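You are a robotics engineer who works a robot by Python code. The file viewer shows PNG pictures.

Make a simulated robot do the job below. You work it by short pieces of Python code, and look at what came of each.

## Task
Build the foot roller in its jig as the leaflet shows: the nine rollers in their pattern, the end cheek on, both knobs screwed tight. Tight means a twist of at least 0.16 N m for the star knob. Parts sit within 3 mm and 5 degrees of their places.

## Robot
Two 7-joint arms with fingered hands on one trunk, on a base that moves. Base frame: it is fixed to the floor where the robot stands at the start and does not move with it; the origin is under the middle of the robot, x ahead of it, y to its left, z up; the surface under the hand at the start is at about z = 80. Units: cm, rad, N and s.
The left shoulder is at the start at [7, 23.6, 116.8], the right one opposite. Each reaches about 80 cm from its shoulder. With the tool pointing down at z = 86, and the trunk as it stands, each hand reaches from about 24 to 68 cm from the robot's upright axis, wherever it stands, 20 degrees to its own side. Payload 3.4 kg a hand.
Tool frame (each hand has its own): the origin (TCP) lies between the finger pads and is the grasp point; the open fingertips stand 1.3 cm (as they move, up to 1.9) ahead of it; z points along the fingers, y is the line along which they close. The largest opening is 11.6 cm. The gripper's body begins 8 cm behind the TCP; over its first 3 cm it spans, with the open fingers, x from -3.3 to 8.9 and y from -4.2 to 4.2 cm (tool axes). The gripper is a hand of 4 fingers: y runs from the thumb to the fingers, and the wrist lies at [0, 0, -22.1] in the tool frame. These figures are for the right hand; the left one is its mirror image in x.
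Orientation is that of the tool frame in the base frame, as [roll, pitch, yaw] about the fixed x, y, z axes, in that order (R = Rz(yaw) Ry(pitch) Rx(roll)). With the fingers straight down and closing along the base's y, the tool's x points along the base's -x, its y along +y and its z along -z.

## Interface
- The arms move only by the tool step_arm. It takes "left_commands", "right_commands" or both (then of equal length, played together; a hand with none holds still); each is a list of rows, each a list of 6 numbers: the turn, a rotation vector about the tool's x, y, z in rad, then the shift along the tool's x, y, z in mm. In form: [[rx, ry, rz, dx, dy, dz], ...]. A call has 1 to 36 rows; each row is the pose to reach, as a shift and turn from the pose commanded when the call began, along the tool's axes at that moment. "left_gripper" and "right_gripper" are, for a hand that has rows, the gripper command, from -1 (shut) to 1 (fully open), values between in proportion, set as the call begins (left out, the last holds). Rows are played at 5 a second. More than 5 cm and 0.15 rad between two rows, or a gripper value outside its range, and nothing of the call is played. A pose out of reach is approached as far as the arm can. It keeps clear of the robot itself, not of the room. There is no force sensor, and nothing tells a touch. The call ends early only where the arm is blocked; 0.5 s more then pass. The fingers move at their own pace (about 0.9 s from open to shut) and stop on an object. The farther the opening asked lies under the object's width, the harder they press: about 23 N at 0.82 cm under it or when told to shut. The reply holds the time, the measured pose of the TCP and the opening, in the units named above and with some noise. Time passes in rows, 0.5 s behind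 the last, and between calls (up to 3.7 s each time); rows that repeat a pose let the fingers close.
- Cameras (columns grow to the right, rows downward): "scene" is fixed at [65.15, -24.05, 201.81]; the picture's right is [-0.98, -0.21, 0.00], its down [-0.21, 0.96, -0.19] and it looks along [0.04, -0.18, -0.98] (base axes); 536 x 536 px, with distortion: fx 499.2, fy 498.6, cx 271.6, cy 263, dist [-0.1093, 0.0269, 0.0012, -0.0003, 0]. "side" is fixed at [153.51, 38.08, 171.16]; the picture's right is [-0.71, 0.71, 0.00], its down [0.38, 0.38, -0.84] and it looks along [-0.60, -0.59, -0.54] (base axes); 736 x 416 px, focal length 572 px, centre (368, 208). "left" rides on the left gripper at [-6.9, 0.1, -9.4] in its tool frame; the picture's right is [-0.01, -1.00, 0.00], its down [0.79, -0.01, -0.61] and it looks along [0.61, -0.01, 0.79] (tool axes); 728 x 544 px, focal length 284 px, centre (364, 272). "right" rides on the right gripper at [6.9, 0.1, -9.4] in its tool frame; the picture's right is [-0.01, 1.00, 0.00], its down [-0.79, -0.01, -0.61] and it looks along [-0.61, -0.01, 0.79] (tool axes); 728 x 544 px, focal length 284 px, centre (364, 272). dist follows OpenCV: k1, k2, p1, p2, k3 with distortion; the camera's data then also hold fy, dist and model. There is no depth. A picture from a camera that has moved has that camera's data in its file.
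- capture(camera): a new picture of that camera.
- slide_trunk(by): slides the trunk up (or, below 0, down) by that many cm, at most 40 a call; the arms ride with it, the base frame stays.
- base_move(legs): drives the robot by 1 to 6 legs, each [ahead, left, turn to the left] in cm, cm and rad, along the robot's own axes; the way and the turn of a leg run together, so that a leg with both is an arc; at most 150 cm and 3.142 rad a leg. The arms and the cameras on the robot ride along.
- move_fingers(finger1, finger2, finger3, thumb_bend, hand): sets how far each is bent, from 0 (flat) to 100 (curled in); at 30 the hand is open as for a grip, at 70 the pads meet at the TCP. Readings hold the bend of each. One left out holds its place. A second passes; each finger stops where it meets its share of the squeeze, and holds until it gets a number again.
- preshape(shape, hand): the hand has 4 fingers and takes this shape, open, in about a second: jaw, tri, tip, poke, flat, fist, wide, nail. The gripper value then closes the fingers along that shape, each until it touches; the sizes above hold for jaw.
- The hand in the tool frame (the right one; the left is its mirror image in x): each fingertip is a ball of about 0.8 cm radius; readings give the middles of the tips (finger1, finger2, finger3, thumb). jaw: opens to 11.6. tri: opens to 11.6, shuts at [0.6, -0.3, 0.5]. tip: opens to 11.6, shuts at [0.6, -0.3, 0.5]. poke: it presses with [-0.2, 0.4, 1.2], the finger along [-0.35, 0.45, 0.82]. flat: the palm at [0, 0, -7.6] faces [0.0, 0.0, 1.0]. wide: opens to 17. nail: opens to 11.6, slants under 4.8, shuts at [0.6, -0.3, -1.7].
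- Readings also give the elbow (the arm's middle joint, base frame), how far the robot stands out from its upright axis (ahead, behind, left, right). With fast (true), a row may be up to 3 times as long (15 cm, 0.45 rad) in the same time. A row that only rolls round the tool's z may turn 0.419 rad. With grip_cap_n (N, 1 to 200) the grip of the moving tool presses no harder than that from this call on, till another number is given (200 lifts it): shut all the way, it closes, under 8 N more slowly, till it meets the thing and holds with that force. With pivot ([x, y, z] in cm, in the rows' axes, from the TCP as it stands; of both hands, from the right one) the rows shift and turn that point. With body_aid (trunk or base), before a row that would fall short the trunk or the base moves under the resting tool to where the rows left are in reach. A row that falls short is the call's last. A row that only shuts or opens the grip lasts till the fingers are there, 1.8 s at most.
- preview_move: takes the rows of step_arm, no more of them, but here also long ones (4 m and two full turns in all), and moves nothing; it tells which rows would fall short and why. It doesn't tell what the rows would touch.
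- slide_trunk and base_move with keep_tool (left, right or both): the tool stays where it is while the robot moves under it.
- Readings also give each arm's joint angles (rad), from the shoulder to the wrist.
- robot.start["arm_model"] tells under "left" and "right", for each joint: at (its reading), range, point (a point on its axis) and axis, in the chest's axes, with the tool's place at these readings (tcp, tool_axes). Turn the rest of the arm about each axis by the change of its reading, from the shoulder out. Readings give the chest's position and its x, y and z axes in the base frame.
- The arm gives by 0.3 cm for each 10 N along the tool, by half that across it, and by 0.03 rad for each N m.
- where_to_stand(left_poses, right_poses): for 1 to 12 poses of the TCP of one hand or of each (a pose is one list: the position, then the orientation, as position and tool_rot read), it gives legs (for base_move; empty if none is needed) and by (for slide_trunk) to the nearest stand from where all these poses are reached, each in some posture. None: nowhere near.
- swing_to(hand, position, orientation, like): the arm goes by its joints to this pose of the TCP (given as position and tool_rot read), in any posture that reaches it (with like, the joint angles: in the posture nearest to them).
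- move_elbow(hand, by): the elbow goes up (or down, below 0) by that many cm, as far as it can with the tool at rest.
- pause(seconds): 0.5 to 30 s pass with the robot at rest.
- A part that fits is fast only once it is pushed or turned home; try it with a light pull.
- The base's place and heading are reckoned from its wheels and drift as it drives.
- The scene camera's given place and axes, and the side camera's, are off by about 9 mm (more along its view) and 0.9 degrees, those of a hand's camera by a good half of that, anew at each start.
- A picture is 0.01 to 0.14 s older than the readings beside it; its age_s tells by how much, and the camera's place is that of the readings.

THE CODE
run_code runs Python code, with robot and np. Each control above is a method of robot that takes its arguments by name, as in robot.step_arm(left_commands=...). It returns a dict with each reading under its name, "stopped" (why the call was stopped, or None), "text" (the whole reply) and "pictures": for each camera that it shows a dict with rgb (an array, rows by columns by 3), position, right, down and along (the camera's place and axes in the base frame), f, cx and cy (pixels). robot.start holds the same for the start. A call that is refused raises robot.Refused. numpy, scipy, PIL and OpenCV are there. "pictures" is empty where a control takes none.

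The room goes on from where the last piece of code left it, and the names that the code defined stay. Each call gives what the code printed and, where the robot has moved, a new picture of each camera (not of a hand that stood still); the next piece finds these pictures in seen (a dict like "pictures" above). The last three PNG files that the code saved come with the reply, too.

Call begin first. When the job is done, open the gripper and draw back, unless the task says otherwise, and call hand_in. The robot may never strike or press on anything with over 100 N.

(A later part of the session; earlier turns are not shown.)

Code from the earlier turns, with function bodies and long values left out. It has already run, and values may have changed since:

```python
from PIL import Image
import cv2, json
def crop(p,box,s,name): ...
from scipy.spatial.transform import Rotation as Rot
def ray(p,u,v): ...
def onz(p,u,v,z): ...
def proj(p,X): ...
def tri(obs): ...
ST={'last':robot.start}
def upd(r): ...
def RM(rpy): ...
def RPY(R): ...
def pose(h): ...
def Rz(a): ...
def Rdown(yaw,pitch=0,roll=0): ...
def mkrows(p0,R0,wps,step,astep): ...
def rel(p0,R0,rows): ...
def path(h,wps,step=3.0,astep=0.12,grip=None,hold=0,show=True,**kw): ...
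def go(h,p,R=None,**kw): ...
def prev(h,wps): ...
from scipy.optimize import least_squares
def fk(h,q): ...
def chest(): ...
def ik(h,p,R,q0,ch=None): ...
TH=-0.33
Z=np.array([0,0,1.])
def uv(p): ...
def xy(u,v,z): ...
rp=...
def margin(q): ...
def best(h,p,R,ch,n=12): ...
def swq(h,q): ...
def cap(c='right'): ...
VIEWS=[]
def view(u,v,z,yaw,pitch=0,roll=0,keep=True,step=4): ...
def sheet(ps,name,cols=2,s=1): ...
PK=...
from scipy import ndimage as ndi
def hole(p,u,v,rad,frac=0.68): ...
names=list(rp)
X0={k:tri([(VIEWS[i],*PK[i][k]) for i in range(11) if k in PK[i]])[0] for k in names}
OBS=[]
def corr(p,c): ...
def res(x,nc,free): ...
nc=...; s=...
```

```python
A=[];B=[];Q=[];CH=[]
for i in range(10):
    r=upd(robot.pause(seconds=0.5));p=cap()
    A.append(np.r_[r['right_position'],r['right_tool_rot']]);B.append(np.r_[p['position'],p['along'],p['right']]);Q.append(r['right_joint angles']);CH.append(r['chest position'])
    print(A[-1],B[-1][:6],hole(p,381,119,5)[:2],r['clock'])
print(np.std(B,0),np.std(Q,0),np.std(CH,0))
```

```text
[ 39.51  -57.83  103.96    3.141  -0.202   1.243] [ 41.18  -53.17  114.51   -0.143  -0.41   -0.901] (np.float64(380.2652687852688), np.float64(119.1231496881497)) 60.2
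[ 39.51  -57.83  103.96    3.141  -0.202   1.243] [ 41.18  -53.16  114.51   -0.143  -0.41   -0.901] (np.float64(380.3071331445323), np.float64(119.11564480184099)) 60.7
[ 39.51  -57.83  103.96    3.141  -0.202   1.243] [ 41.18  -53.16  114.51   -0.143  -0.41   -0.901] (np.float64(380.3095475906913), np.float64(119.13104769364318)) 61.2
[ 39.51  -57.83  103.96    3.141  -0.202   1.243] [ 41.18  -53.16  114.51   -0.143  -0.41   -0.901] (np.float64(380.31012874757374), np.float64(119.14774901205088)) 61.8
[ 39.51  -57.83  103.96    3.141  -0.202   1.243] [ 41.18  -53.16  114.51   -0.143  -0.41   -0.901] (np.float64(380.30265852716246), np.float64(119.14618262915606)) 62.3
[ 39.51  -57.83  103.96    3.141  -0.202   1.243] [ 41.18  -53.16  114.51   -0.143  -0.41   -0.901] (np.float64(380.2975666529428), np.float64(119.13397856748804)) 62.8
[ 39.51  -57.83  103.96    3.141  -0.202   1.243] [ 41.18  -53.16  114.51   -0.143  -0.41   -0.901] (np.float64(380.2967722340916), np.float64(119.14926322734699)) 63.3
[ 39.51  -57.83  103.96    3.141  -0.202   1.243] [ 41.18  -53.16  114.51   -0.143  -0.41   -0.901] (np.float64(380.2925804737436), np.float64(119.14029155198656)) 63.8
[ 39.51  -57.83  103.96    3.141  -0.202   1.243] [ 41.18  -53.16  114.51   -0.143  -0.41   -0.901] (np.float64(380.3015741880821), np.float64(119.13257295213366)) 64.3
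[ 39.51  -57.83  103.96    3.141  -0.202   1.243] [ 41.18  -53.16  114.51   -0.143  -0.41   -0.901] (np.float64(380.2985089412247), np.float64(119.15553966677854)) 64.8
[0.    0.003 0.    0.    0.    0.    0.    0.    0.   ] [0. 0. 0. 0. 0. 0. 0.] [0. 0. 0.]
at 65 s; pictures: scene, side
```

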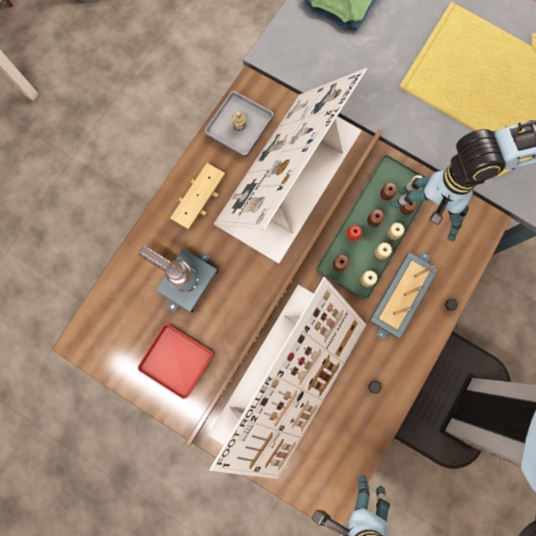

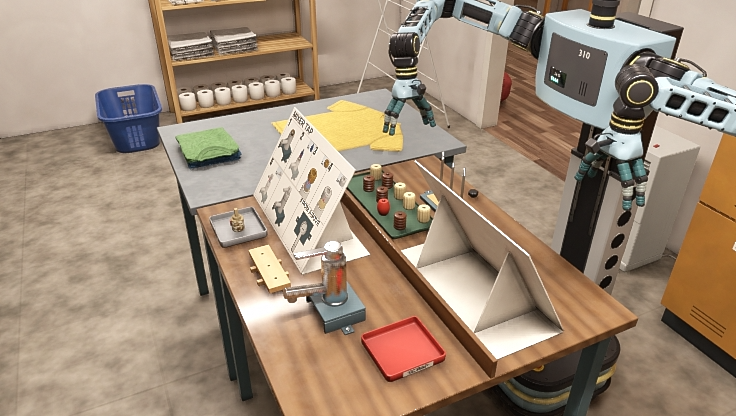

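```python
CMD={}
def sync(h): CMD[h]=pose(h)
def path(h,wps,step=3.0,astep=0.12,grip=None,hold=0,show=True,**kw):
    p0,R0=CMD[h]
    rows=mkrows(p0,R0,wps,step,astep); rows+= [rows[-1]]*hold
    while rows:
        ch,rows=rows[:36],rows[36:]
        a={h+'_commands':rel(p0,R0,ch)}
        if grip is not None: a[h+'_gripper']=float(grip)
        r=upd(robot.step_arm(**a,**kw)); p0,R0=ch[-1]; CMD[h]=(p0,R0)
        if r['stopped'] or 'short' in r['text']:
            print(r['text']); sync(h); raise RuntimeError('stopped')
    p,R=pose(h)
    if show: print(h,'at',uv(p),'err',uv(p-p0),'rerr',Rot.from_matrix(R@R0.T).as_rotvec(),'w',r[h+'_grip_width'])
    return r
def cap(c='right'):
    p=robot.capture(camera=c)['pictures'][c]
    if c in('right','left'):
        p['tp'],p['tR']=pose(c);p['tips']=np.array(ST['last'][c+'_fingertips']);p['q']=np.array(ST['last'][c+'_joint angles'])
        if c in CMD: p['cp'],p['cR']=CMD[c]
    return p
def view(u,v,z,yaw,pitch=0,roll=0,keep=True,step=4,show=False):
    r=go('right',xy(u,v,z),Rdown(TH+yaw,pitch,roll),step=step,hold=2,show=show)
    p=cap()
    if keep:VIEWS.append(p)
    return p
sync('right');sync('left')
XH={k:s.x[9:36].reshape(9,3)[i] for i,k in enumerate(names)}
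for a in [(57,-46,104,-0.8,0.3,0.0),(57,-47,103,0,0.1,0.35),(57,-47,103,0,0.1,-0.3),(56,-47,101,0,-0.3,0),(60,-46,97,0.3,0.45,0),(60,-47,95,0.8,0.0,0),(61,-48,93,1.57,0,0),(61,-44,93,1.57,0,0),(61,-50,97,1.57,-0.35,0),(60,-44,97,1.57,0.55,0),(62,-46,98,1.57,0.1,0.35),(59,-46,101,1.57,0.1,-0.3),(59,-44,103,1.57,0,0),(52,-42,103,1.57,0,0),(48.4,-40,103,1.57,0,0),(48.4,-35,103,1.57,0,0),(48.4,-30,103,1.57,0,0)]:
    view(*a,show=True)
sheet(VIEWS[11:20],'a.png',3,0.7);sheet(VIEWS[20:],'b.png',3,0.7)
```

```text
right at [ 56.841 -45.993 104.01 ] err [-0.159  0.007  0.01 ] rerr [ 0.004 -0.002  0.001] w 11.6
right at [ 56.912 -46.973 103.11 ] err [-0.088  0.027  0.11 ] rerr [-0.003 -0.006  0.002] w 11.6
right at [ 56.818 -47.1   103.11 ] err [-0.182 -0.1    0.11 ] rerr [-0.004 -0.007  0.002] w 11.6
right at [ 56.025 -47.16  100.97 ] err [ 0.025 -0.16  -0.03 ] rerr [-0.002 -0.007 -0.004] w 11.6
right at [ 59.956 -46.078  97.06 ] err [-0.044 -0.078  0.06 ] rerr [ 0.001 -0.005 -0.005] w 11.6
right at [ 59.963 -46.9    95.07 ] err [-0.037  0.1    0.07 ] rerr [ 0.001 -0.003 -0.001] w 11.6
right at [ 60.969 -48.109  93.03 ] err [-0.031 -0.109  0.03 ] rerr [ 0.007 -0.006  0.006] w 11.6
right at [ 60.946 -44.09   93.14 ] err [-0.054 -0.09   0.14 ] rerr [ 0.002 -0.004  0.003] w 11.6
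right at [ 61.011 -50.114  97.05 ] err [ 0.011 -0.114  0.05 ] rerr [ 0.002 -0.001  0.002] w 11.6
right at [ 59.952 -44.029  97.19 ] err [-0.048 -0.029  0.19 ] rerr [-0.    -0.008  0.003] w 11.6
right at [ 62.053 -46.026  98.07 ] err [ 0.053 -0.026  0.07 ] rerr [-0.001 -0.003  0.001] w 11.6
right at [ 58.928 -46.07  101.03 ] err [-0.072 -0.07   0.03 ] rerr [ 0.002 -0.005  0.004] w 11.6
right at [ 58.941 -44.163 103.09 ] err [-0.059 -0.163  0.09 ] rerr [-0.005 -0.004 -0.002] w 11.6
right at [ 52.074 -42.044 103.03 ] err [ 0.074 -0.044  0.03 ] rerr [-0.002 -0.003 -0.002] w 11.6
right at [ 48.339 -40.121 102.94 ] err [-0.061 -0.121 -0.06 ] rerr [-0.004 -0.002 -0.002] w 11.6
right at [ 48.219 -35.109 102.92 ] err [-0.181 -0.109 -0.08 ] rerr [-0.001 -0.001 -0.003] w 11.6
right at [ 48.411 -30.086 103.06 ] err [ 0.011 -0.086  0.06 ] rerr [-0.001 -0.001 -0.003] w 11.6
at 91 s; pictures: scene, right, side, a.png, b.png
```

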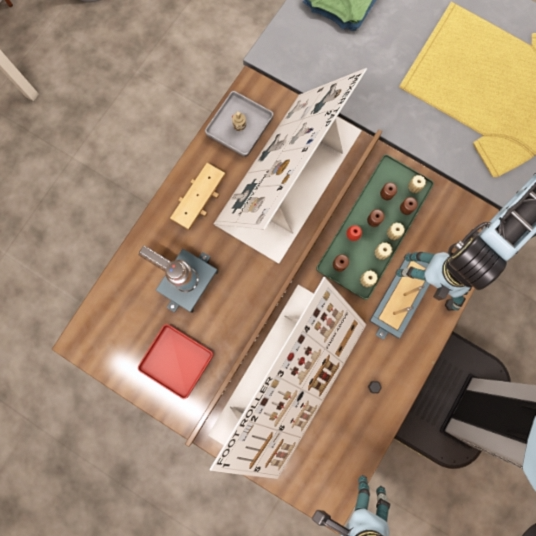

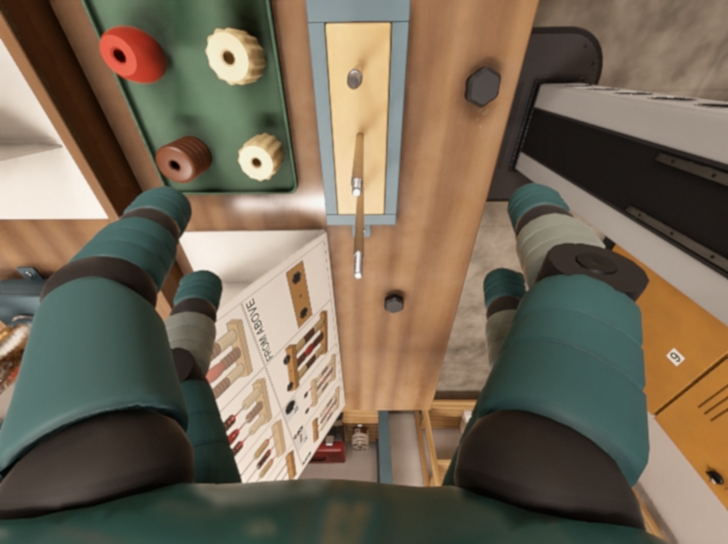

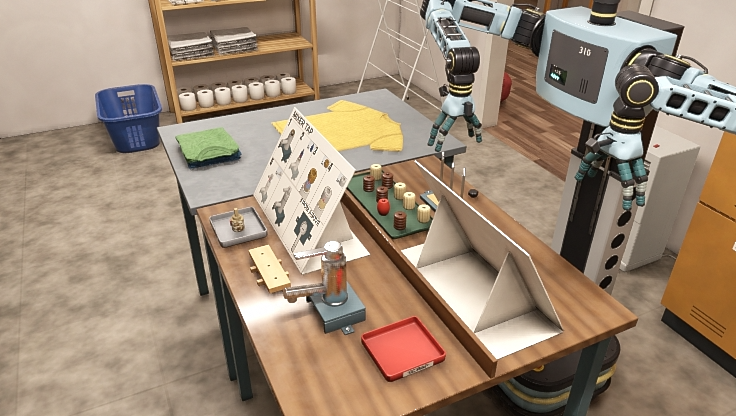

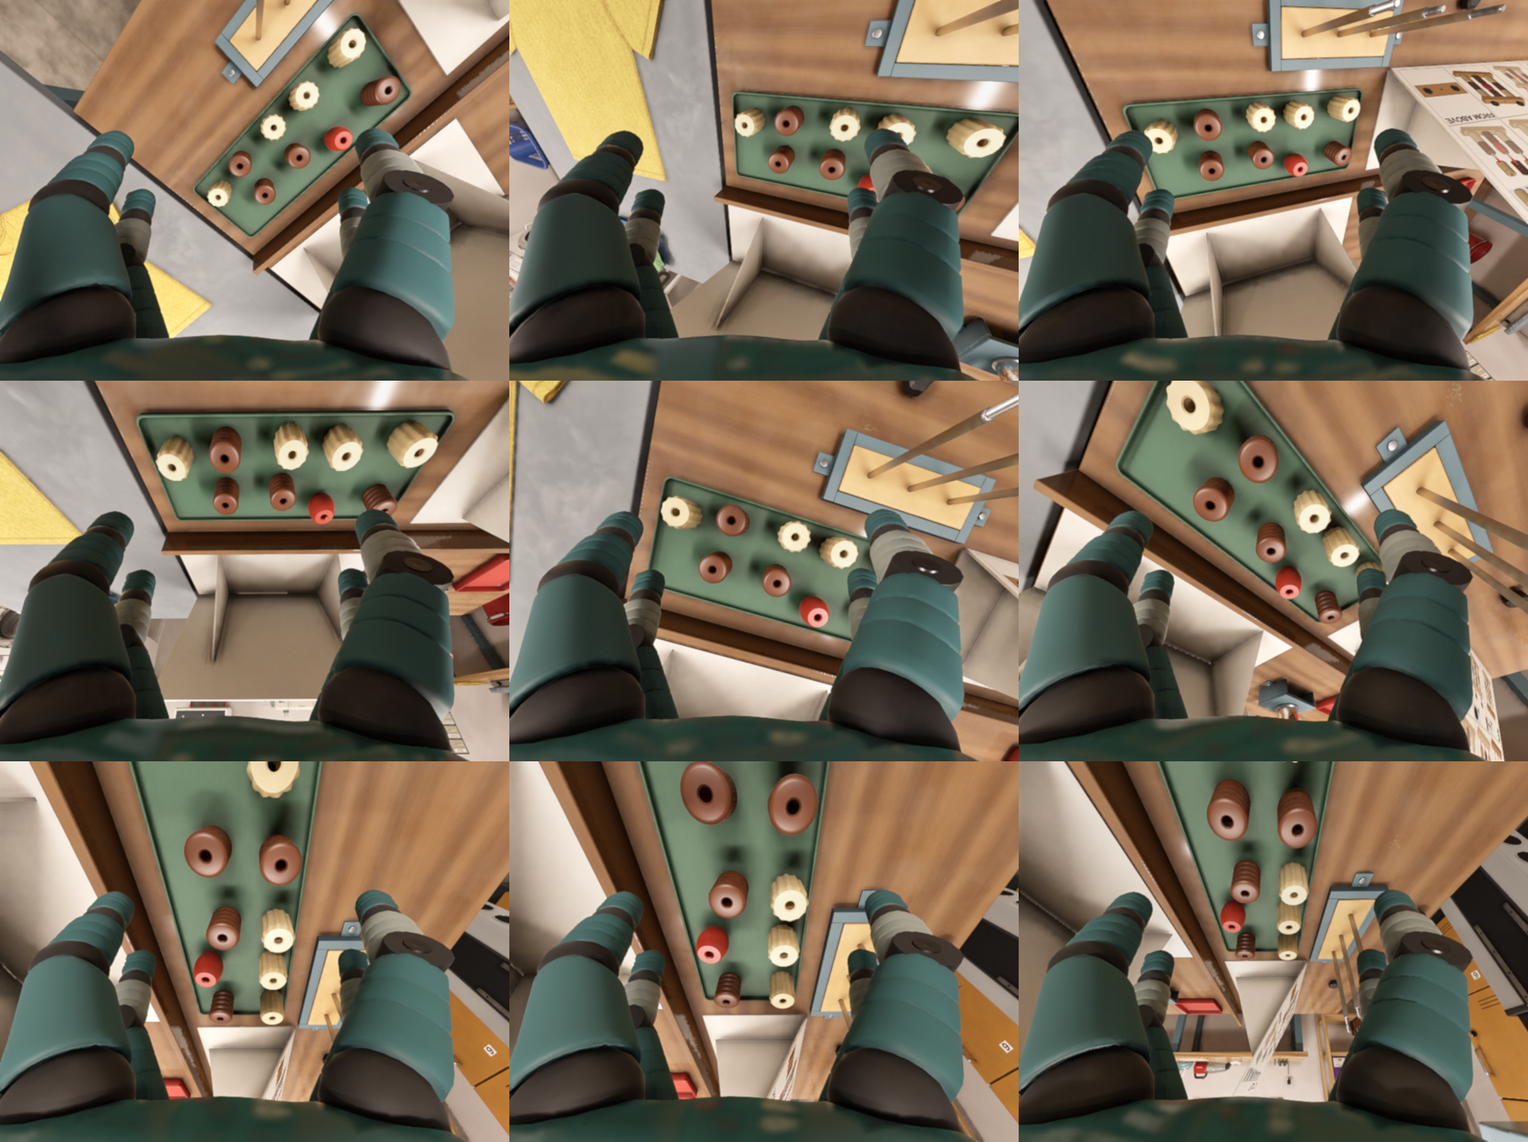

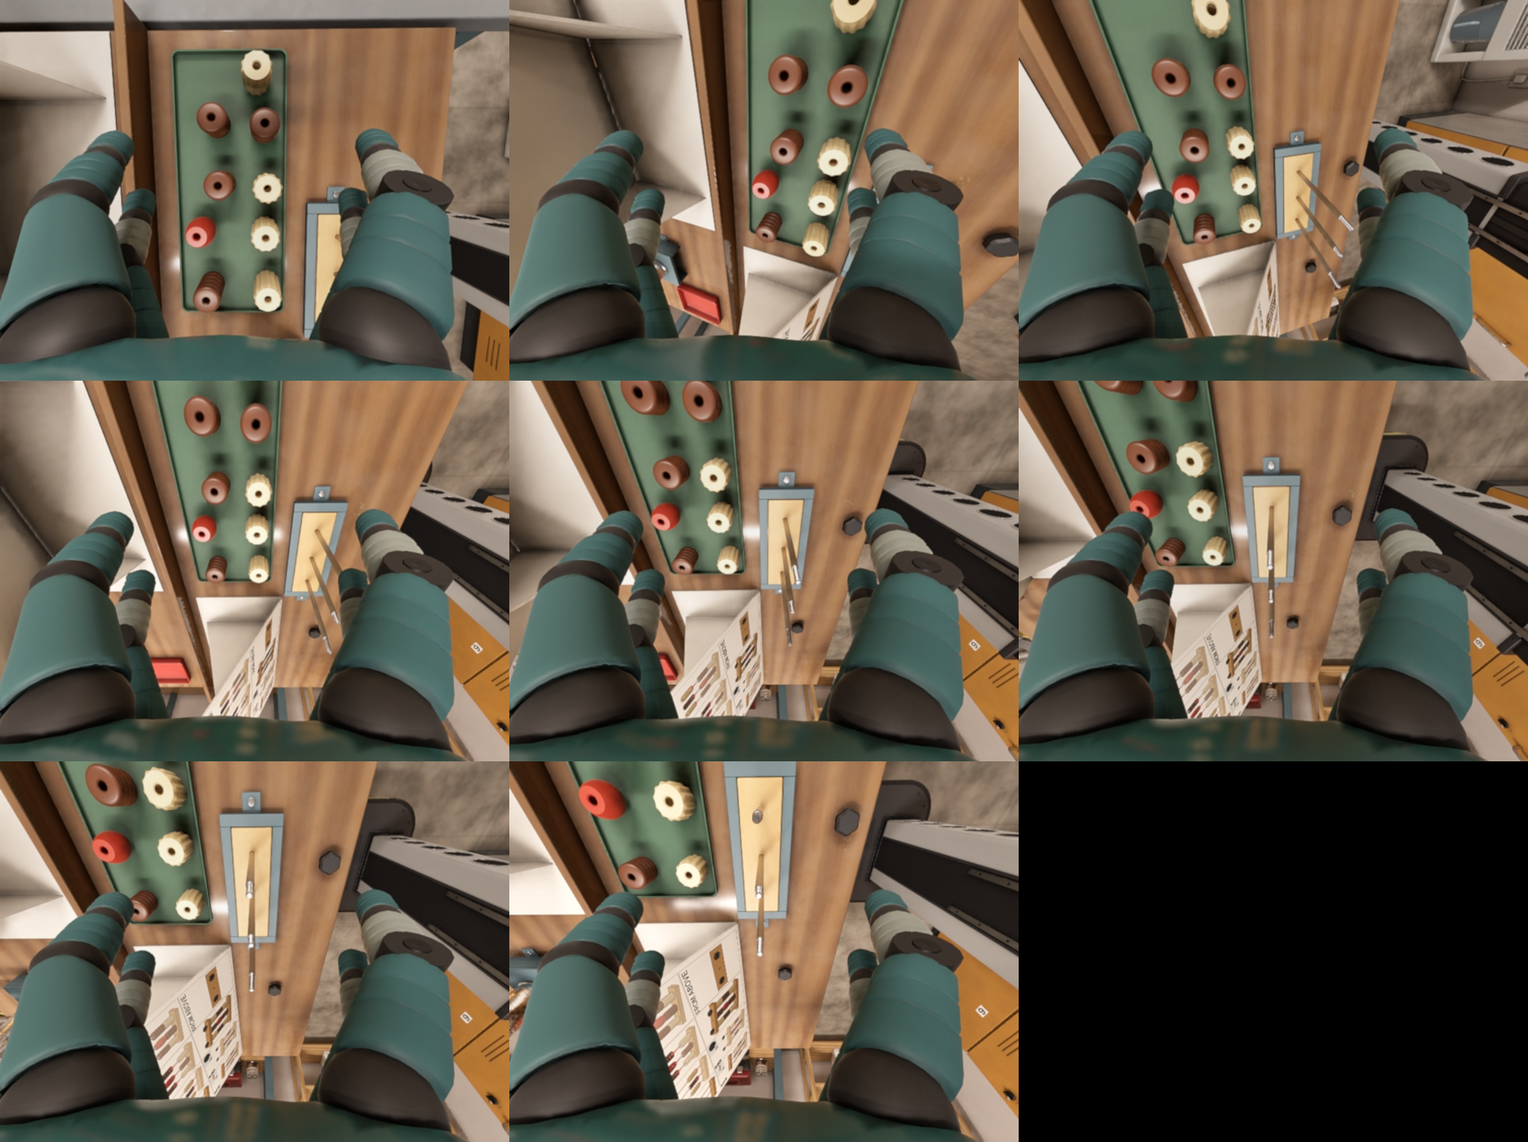

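```python
c0=np.array([0.535,0.4,0.8,0.003,0.001,-0.001])
XH0={k:s.x[9:36].reshape(9,3)[i] for i,k in enumerate(names)}
c9=s.x[:9].copy()
OBS=[o for o in OBS if o[0]<11]
for i in range(11,len(VIEWS)):
    p=VIEWS[i];pc=corr(p,c9)
    for k in names:
        u,v=proj(pc,XH0[k])[0]
        if not(12<u<716 and 12<v<470):continue
        dep=(XH0[k]-pc['position'])@pc['along'];rad=0.45*p['f']/dep
        # not hidden by fingers: ring must be reddish/cream
        ring=np.array([p['rgb'][int(round(v+1.9*rad*np.sin(a)*.8)) if v+2*rad<543 else 543,int(round(min(727,u+1.9*rad*np.cos(a))))] for a in np.arange(0,6.28,.4)]).astype(int)
        if (ring[:,0]>ring[:,1]-3).mean()<0.95 or v<2*rad:continue
        u2,v2,r2=hole(p,u,v,rad)
        if np.hypot(u2-u,v2-v)<4 and 0.36<r2*dep/p['f']<0.7:OBS.append((i,k,u2,v2,r2*dep/p['f']))
print(len(OBS),np.bincount([o[0] for o in OBS]))
def camM(p):
    M=np.stack([p['right'],p['down'],p['along']],1);a,_,b=np.linalg.svd(M);return a@b
OI=np.array([o[0] for o in OBS]);OK=np.array([names.index(o[1]) for o in OBS]);OUV=np.array([o[2:4] for o in OBS])
NV=len(VIEWS);CP=np.array([p['position'] for p in VIEWS]);CM=np.array([camM(p) for p in VIEWS])
def unpack(x,intr):
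    c=x[:6];k=x[6:9]*intr;X=x[9:36].reshape(9,3);D=x[36:].reshape(-1,6)
    M=CM@Rot.from_rotvec(c[3:]).as_matrix()@Rot.from_rotvec(D[:,3:]).as_matrix();Pp=CP+CM@c[:3]+D[:,:3]
    return c,k,X,D,M,Pp
def res2(x,intr):
    c,k,X,D,M,Pp=unpack(x,intr)
    Y=np.einsum('nji,nj->ni',M[OI],X[OK]-Pp[OI]);e=284.5*(1+k[0])*Y[:,:2]/Y[:,2:]+[363.5+k[1],271.5+k[2]]-OUV
    return np.r_[e.ravel()/0.15,(D/np.array([.06]*3+[.002]*3)).ravel(),x[6:9]*1e-3]
for intr in (1,0):
    x0=np.r_[c0,0,0,0,np.concatenate([XH0[k] for k in names]),np.zeros(6*NV)]
    s2=least_squares(res2,x0,args=(intr,),loss='soft_l1',x_scale='jac')
    c,k,X,D,M,Pp=unpack(s2.x,intr);cov=np.linalg.pinv(s2.jac.T@s2.jac)
    print(intr,c,k,'sd',np.sqrt(np.diag(cov))[:9],'px',0.15*np.std(s2.fun[:2*len(OBS)]),'D',D.std(0))
print(np.array([uv(x) for x in X]))
T1=np.array([np.r_[p['tR'].T@(Pp[i]-p['tp']),Rot.from_matrix(p['tR'].T@M[i]).as_rotvec()] for i,p in enumerate(VIEWS)]);print('vs reading',T1.mean(0),T1.std(0))
T2=np.array([np.r_[p['cR'].T@(Pp[i]-p['cp']),Rot.from_matrix(p['cR'].T@M[i]).as_rotvec()] for i,p in enumerate(VIEWS) if 'cp' in p]);print('vs cmd',T2.mean(0),T2.std(0))
HE_t=T1.mean(0)[:3];HE_R=Rot.from_rotvec(T1.mean(0)[3:]).as_matrix()
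for i,p in enumerate(VIEWS):
    if 'cp' in p:
        Rt=M[i]@HE_R.T;pt=Pp[i]-Rt@HE_t
        print(i,'true-cmd',uv(pt-p['cp']),uv(Rot.from_matrix(Rt@p['cR'].T).as_rotvec()),' true-read',uv(pt-p['tp']))
```

```text
210 [9 8 7 9 9 6 6 8 9 9 7 9 6 9 8 7 7 7 8 7 9 8 8 8 8 5 5 4]
1 [ 0.502  0.411  0.679  0.003  0.001 -0.002] [-0.002 -0.065 -0.11 ] sd [0.032 0.047 0.095 0.001 0.001 0.002 0.002 0.24  0.414] px 0.07990009139269863 D [0.044 0.032 0.039 0.001 0.001 0.001]
0 [ 0.508  0.407  0.639  0.003  0.001 -0.002] [-0.  0.  0.] sd [  0.028   0.042   0.07    0.001   0.001   0.002 999.944 999.077 999.56 ] px 0.08080027051554126 D [0.043 0.033 0.04  0.001 0.001 0.001]
[[ 59.19  -56.117  84.691]
 [ 64.415 -50.609  84.725]
 [ 58.274 -49.886  84.725]
 [ 63.849 -42.718  84.753]
 [ 57.959 -42.367  84.666]
 [ 66.557 -36.55   84.735]
 [ 58.193 -36.339  84.683]
 [ 65.655 -28.307  84.782]
 [ 57.896 -28.474  84.714]]
vs reading [ 6.166  0.593 -9.108 -0.507 -0.511  1.517] [0.069 0.054 0.044 0.001 0.001 0.001]
vs cmd [ 6.262  0.625 -9.133 -0.507 -0.514  1.516] [0.044 0.098 0.048 0.004 0.003 0.003]
11 true-cmd [-0.1   -0.035  0.067] [ 0.003 -0.     0.002]  true-read [ 0.059 -0.042  0.057]
12 true-cmd [-0.097  0.003  0.084] [-0.002 -0.007  0.003]  true-read [-0.009 -0.024 -0.026]
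13 true-cmd [-0.096 -0.13   0.075] [-0.002 -0.008  0.002]  true-read [ 0.086 -0.03  -0.035]
14 true-cmd [-0.041 -0.091  0.034] [ 0.    -0.006 -0.004]  true-read [-0.066  0.069  0.064]
15 true-cmd [-0.077 -0.071  0.033] [ 0.002 -0.004 -0.004]  true-read [-0.033  0.007 -0.027]
16 true-cmd [-0.008 -0.03   0.062] [ 0.    -0.001  0.001]  true-read [ 0.028 -0.13  -0.008]
17 true-cmd [-0.023 -0.044  0.018] [ 0.008 -0.004  0.004]  true-read [ 0.007  0.065 -0.012]
18 true-cmd [-0.098 -0.094  0.12 ] [ 0.004 -0.004  0.002]  true-read [-0.044 -0.004 -0.02 ]
19 true-cmd [ 0.011 -0.088  0.008] [ 0.003 -0.     0.003]  true-read [-0.     0.026 -0.042]
20 true-cmd [-0.106 -0.026  0.146] [ 0.001 -0.007  0.001]  true-read [-0.058  0.003 -0.044]
21 true-cmd [ 0.078 -0.025  0.056] [ 0.001 -0.004  0.003]  true-read [ 0.026  0.001 -0.014]
22 true-cmd [-0.072 -0.027  0.027] [ 0.004 -0.004  0.003]  true-read [-0.     0.044 -0.003]
23 true-cmd [-0.08  -0.098  0.028] [-0.001 -0.005 -0.002]  true-read [-0.022  0.065 -0.062]
24 true-cmd [ 0.004 -0.039  0.016] [-0.001 -0.003 -0.002]  true-read [-0.07   0.005 -0.014]
25 true-cmd [-0.06  -0.134 -0.073] [-0.    -0.004 -0.002]  true-read [ 0.001 -0.013 -0.013]
26 true-cmd [-0.117 -0.101 -0.013] [-0.002 -0.003 -0.003]  true-read [0.064 0.009 0.067]
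27 true-cmd [-0.112 -0.117  0.082] [-0.003 -0.002 -0.002]  true-read [-0.124 -0.031  0.022]
at 91 s; pictures: none, as the robot has not moved
```

```python
CC=c.copy();XH={k:X[i].copy() for i,k in enumerate(names)}
def setcam(p,pos,Mm):
    q=dict(p);q['position']=pos;q['right'],q['down'],q['along']=Mm.T;q['cx']=363.5;q['cy']=271.5
    q['R']=Mm@HE_R.T;q['p']=pos-q['R']@HE_t;return q
BV=[setcam(p,Pp[i],M[i]) for i,p in enumerate(VIEWS)]
def fuse(p):
    M1=camM(p);P1=p['position']+M1@CC[:3];M1=M1@Rot.from_rotvec(CC[3:]).as_matrix()
    M2=p['tR']@HE_R;P2=p['tp']+p['tR']@HE_t
    Mm=M1@Rot.from_rotvec(0.5*Rot.from_matrix(M1.T@M2).as_rotvec()).as_matrix()
    return setcam(p,0.6*P1+0.4*P2,Mm)
E=np.array([np.r_[fuse(p)['p']-BV[i]['p'],Rot.from_matrix(fuse(p)['R']@BV[i]['R'].T).as_rotvec()] for i,p in enumerate(VIEWS)]);print(E.std(0))
def zoom(p,c,half,s,marks=(),lines=(),label=None,gain=1):
    # crop centred on pixel c, with overlay of pixel marks / polylines
    hx,hy=(half,half) if np.isscalar(half) else half
    x0,y0=int(round(c[0]))-hx,int(round(c[1]))-hy
    A=np.array([[s,0,(-x0+.5)*s-.5],[0,s,(-y0+.5)*s-.5]])
    im=cv2.warpAffine(p['rgb'],A,(int(2*hx*s),int(2*hy*s)),flags=cv2.INTER_CUBIC)
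    if gain!=1: im=np.clip(255*(im/255.)**(1/gain),0,255).astype(np.uint8)
    T=lambda q:np.atleast_2d(q)@A[:,:2].T+A[:,2]
    for m in marks:
        for q in T(m): cv2.drawMarker(im,(int(round(q[0])),int(round(q[1]))),(0,255,0),cv2.MARKER_CROSS,9,1)
    for l in lines:
        col=(0,255,255)
        if isinstance(l,tuple): l,col=l
        cv2.polylines(im,[np.round(T(l)*16).astype(np.int32)],False,col,1,cv2.LINE_AA,4)
    cv2.putText(im,f'{label or ""} x0={x0} y0={y0} s={s}',(3,12),0,0.4,(255,255,0),1)
    return im
tp=[[(0,424,228),(1,330,194),(2,548,120),(5,473,196),(6,386,222),(9,333,67),(10,196,88),(27,354,78)],
    [(0,497,226),(1,420,189),(2,633,122),(5,453,261),(6,383,291),(27,357,191)],
    [(5,443,323),(6,381,357),(27,358,274),(7,276,457)]]
RT=[]
for t in tp:
    Xr,e=tri([(BV[i],u,v) for i,u,v in t]);RT.append(Xr);print(uv(Xr),np.round(e,2))
def circ(C,r,n=40,R=None):
    a=np.linspace(0,2*np.pi,n+1);R=np.eye(3) if R is None else R
    return np.array(C)+r*(np.outer(np.cos(a),R[:,0])+np.outer(np.sin(a),R[:,1]))
ims=[]
for j in range(3):
    for i in ([1,2,6,9,27],[1,2,6,13,27],[5,6,13,26,27])[j]:
        c_=proj(BV[i],RT[j])[0];ims.append(zoom(BV[i],c_,18,8,lines=[proj(BV[i],circ(RT[j],0.28))],label=f'r{j} v{i}'))
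sheet(ims,'a.png',5)
```

```text
[0.039 0.034 0.03  0.001 0.001 0.001]
[ 48.154 -35.409  97.005] [0.06 0.01 0.04 0.01 0.08 0.08 0.03 0.11]
[ 48.169 -29.988  96.111] [0.05 0.06 0.07 0.1  0.02 0.04]
[ 48.2   -24.683  97.103] [0.08 0.05 0.03 0.12]
at 91 s; pictures: a.png
```

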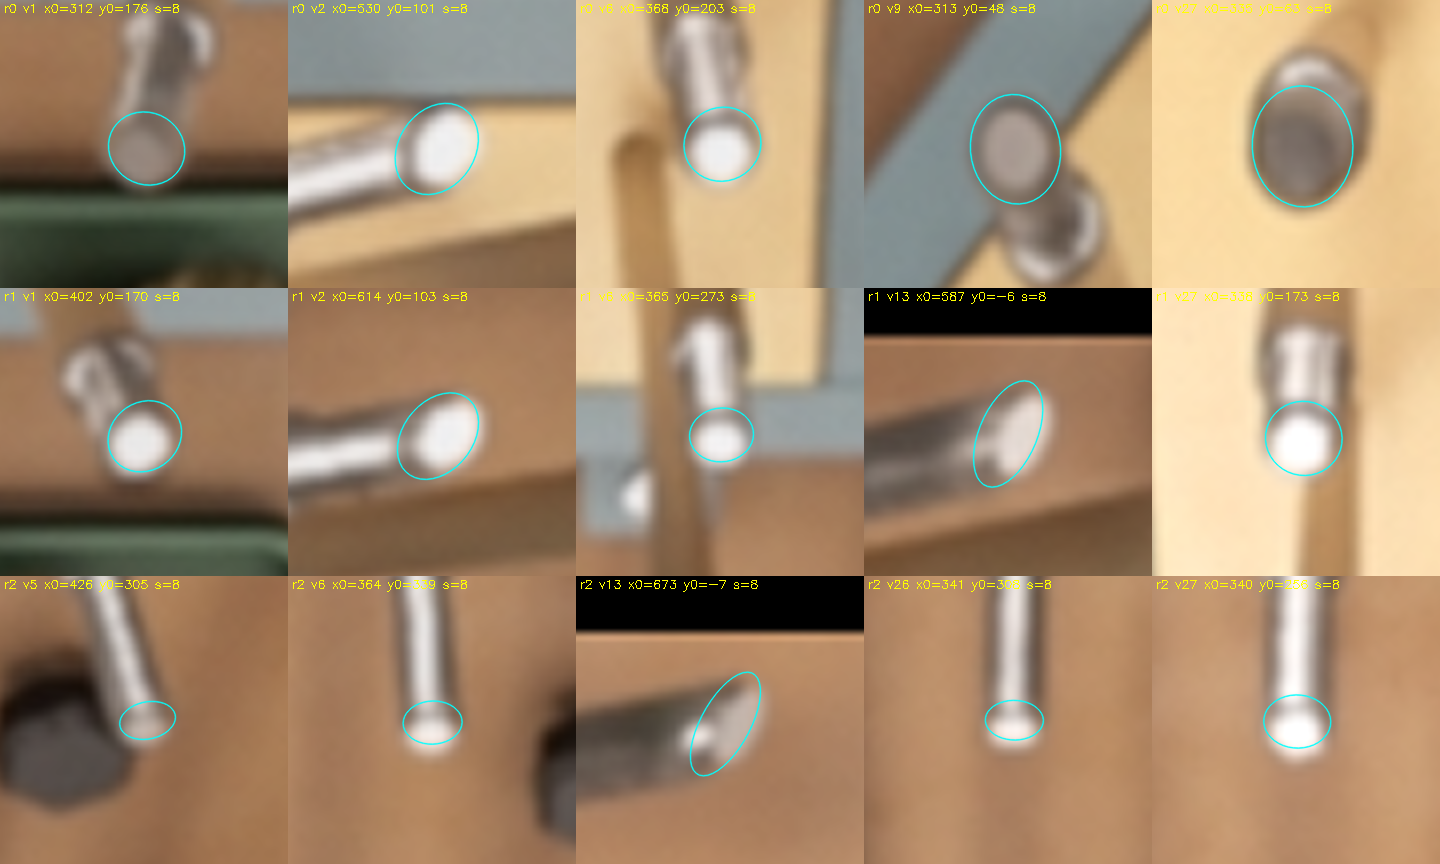

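```python
tp=[[(1,329.4,194.6),(2,549.4,119.1),(6,385.6,221.4),(9,331.4,66.3),(27,353.3,78.9)],
    [(1,418.9,188.8),(2,633.4,120.9),(6,382.4,291.7),(13,606.2,11.8),(27,356.2,191.8)],
    [(5,443.7,323.2),(6,381.4,358.2),(13,692.7,10.7),(26,359.2,326.8),(27,357.7,275.7)]]
RT=[]
for t in tp:
    Xr,e=tri([(BV[i],u,v) for i,u,v in t]);RT.append(Xr);print(uv(Xr),np.round(e,3))
bc=[[(1,311,106),(2,431,114),(6,349,141),(27,325,22)],[(1,485,105),(2,596,113),(6,390,141),(27,391,22)],[(1,475,163),(2,583,170),(6,385,285),(27,384,214)],[(1,316,164),(2,429,170),(6,352,285),(27,337,214)]]
BC=[]
for t in bc:
    pass
for t in [[(1,311,106),(2,431,114),(6,390,141),(27,391,22)],[(1,485,105),(2,596,113),(6,385,285),(27,384,214)],[(1,475,163),(2,583,170),(6,352,285),(27,337,214)],[(1,316,164),(2,429,170),(6,349,141),(27,325,22)]]:
    Xr,e=tri([(BV[i],u,v) for i,u,v in t]);BC.append(Xr);print(uv(Xr),np.round(e,2))
for t in [[(0,415,105),(3,565,109),(5,533,149),(6,480,185),(10,162,95),(27,483,86)],[(0,648,167),(1,654,79),(27,394,302),(7,265,422)]]:
    Xr,e=tri([(BV[i],u,v) for i,u,v in t]);print('knob',uv(Xr),np.round(e,2))
ims=[]
for i in (1,2,6,27):
    p=BV[i];L=[proj(p,BC+BC[:1])]+[proj(p,[t,t-Z*(t[2]-BC[0][2])]) for t in RT]
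    ims.append(zoom(p,proj(p,np.mean(BC,0))[0]+[0,20],140,2.6,lines=L))
sheet(ims,'a.png',2)
```

```text
[ 48.162 -35.43   97.128] [0.027 0.02  0.031 0.019 0.061]
[ 48.184 -30.025  96.241] [0.031 0.008 0.022 0.01  0.013]
[ 48.197 -24.529  97.081] [0.039 0.014 0.021 0.016 0.025]
[ 45.772 -38.522  80.907] [0.21 0.39 0.94 0.35]
[ 45.825 -21.372  81.097] [0.27 0.37 0.99 0.38]
[ 51.075 -21.31   81.117] [0.07 0.04 0.06 0.09]
[ 50.865 -38.538  81.82 ] [0.01 0.05 0.03 0.06]
knob [ 36.925 -34.058  81.583] [0.09 0.1  0.15 0.01 0.08 0.03]
knob [43.508 -6.298 80.775] [0.18 0.25 0.36 0.07]
at 91 s; pictures: a.png
```

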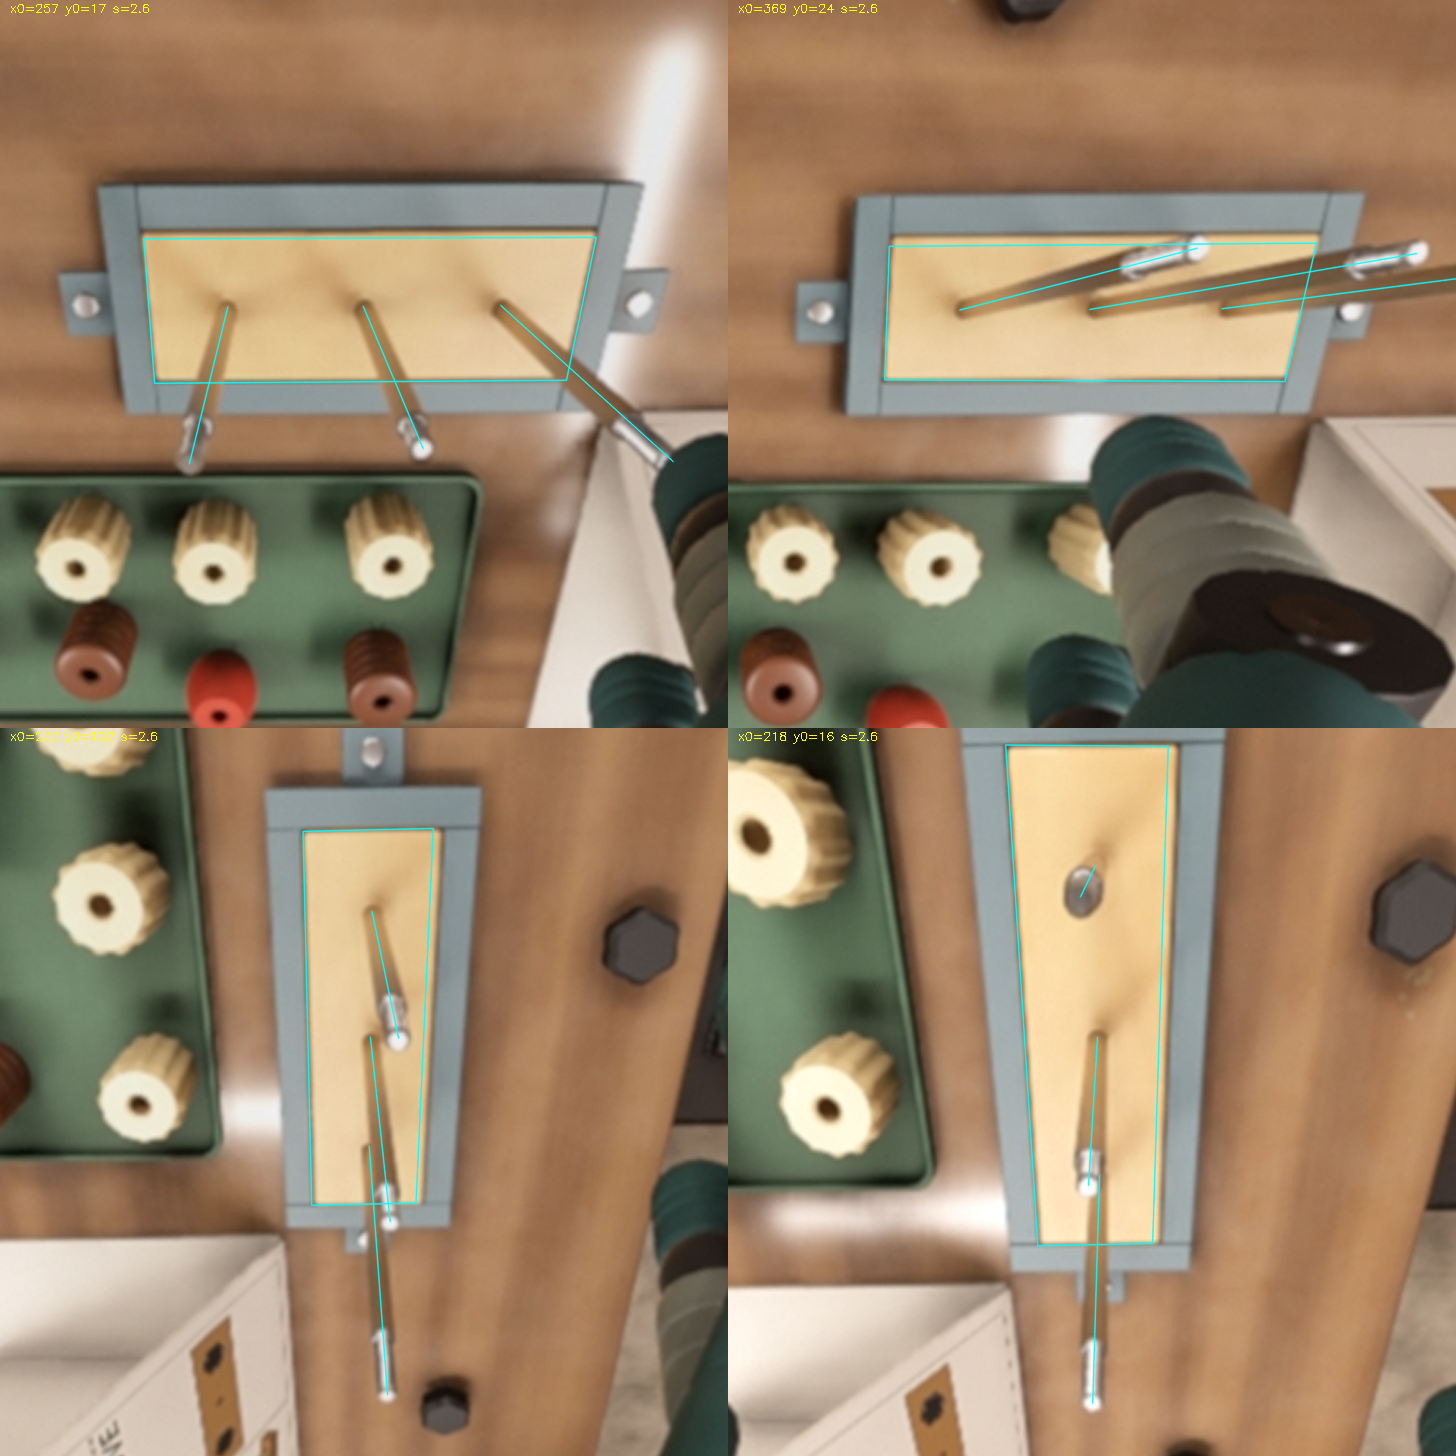

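```python
go('right',xy(54,-42,104),Rdown(TH+np.pi/2))
def gv(w): return float(np.clip(2*w/11.6-1,-1,1))
def grip(w,h='right',n=4,**kw):
    r=path(h,[CMD[h]],grip=gv(w),hold=n-1,show=False,**kw);return r
ims=[];ims2=[]
for sh in ('jaw','tri','tip'):
    upd(robot.preshape(shape=sh,hand='right'))
    for w in (5,3.2,1.5):
        r=grip(w,n=5);print(sh,w,r['right_grip_width'],r['right_fingertips'],r['right_bend'])
        if w==3.2:
            p=fuse(cap());tw=p['tips']@p['R'].T+p['p']
            Rc=np.stack([p['right'],p['down'],p['along']],1)
            ims.append(zoom(p,(364,272),(364,272),1,lines=[proj(p,circ(t,0.8,R=Rc)) for t in tw],label=sh))
            ims2.append(zoom(cap('side'),(415,115),(91,68),4))
sheet(ims,'a.png',2);sheet(ims2,'b.png',2)
```

```text
right at [ 54.02  -42.139 104.09 ] err [ 0.02  -0.139  0.09 ] rerr [-0.001 -0.002 -0.004] w 11.6
jaw 5 4.99 [[1.93, 3.29, 0.52], [-1.96, 3.32, 0.45], [-1.89, -3.36, 0.5], [1.86, -3.39, 0.47]] [53.0, 53.0, 53.0, 53.0]
jaw 3.2 2.99 [[1.88, 2.42, 0.46], [-1.87, 2.43, 0.5], [-2.0, -2.39, 0.48], [1.9, -2.39, 0.56]] [59.0, 59.0, 59.0, 60.0]
jaw 1.5 1.38 [[1.89, 1.48, 0.49], [-1.91, 1.54, 0.5], [-1.93, -1.48, 0.54], [1.88, -1.64, 0.47]] [65.0, 65.0, 65.0, 65.0]
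tri 5 4.95 [[1.88, 3.32, 0.49], [-1.99, 3.3, 0.51], [-1.92, -3.26, 0.45], [1.93, -3.31, 0.5]] [53.0, 53.0, 53.0, 53.0]
tri 3.2 3.06 [[1.84, 2.38, 0.45], [-1.95, 2.41, 0.48], [-1.93, -2.43, 0.57], [1.87, -2.38, 0.55]] [59.0, 59.0, 59.0, 59.0]
tri 1.5 1.41 [[1.88, 1.52, 0.47], [-1.92, 1.5, 0.57], [-1.87, -1.54, 0.49], [1.92, -1.66, 0.53]] [65.0, 65.0, 65.0, 65.0]
tip 5 4.96 [[1.89, 3.29, 0.47], [-1.86, 3.27, 0.49], [-1.9, -3.28, 0.45], [1.86, -3.2, 0.39]] [53.0, 53.0, 53.0, 53.0]
tip 3.2 3.12 [[1.88, 2.43, 0.52], [-1.87, 2.38, 0.5], [-1.87, -2.39, 0.45], [1.89, -2.38, 0.47]] [59.0, 59.0, 59.0, 59.0]
tip 1.5 1.48 [[1.92, 1.47, 0.39], [-1.93, 1.56, 0.44], [-1.9, -1.47, 0.41], [1.93, -1.56, 0.59]] [65.0, 65.0, 65.0, 65.0]
at 113 s; pictures: scene, right, side, a.png, b.png
```

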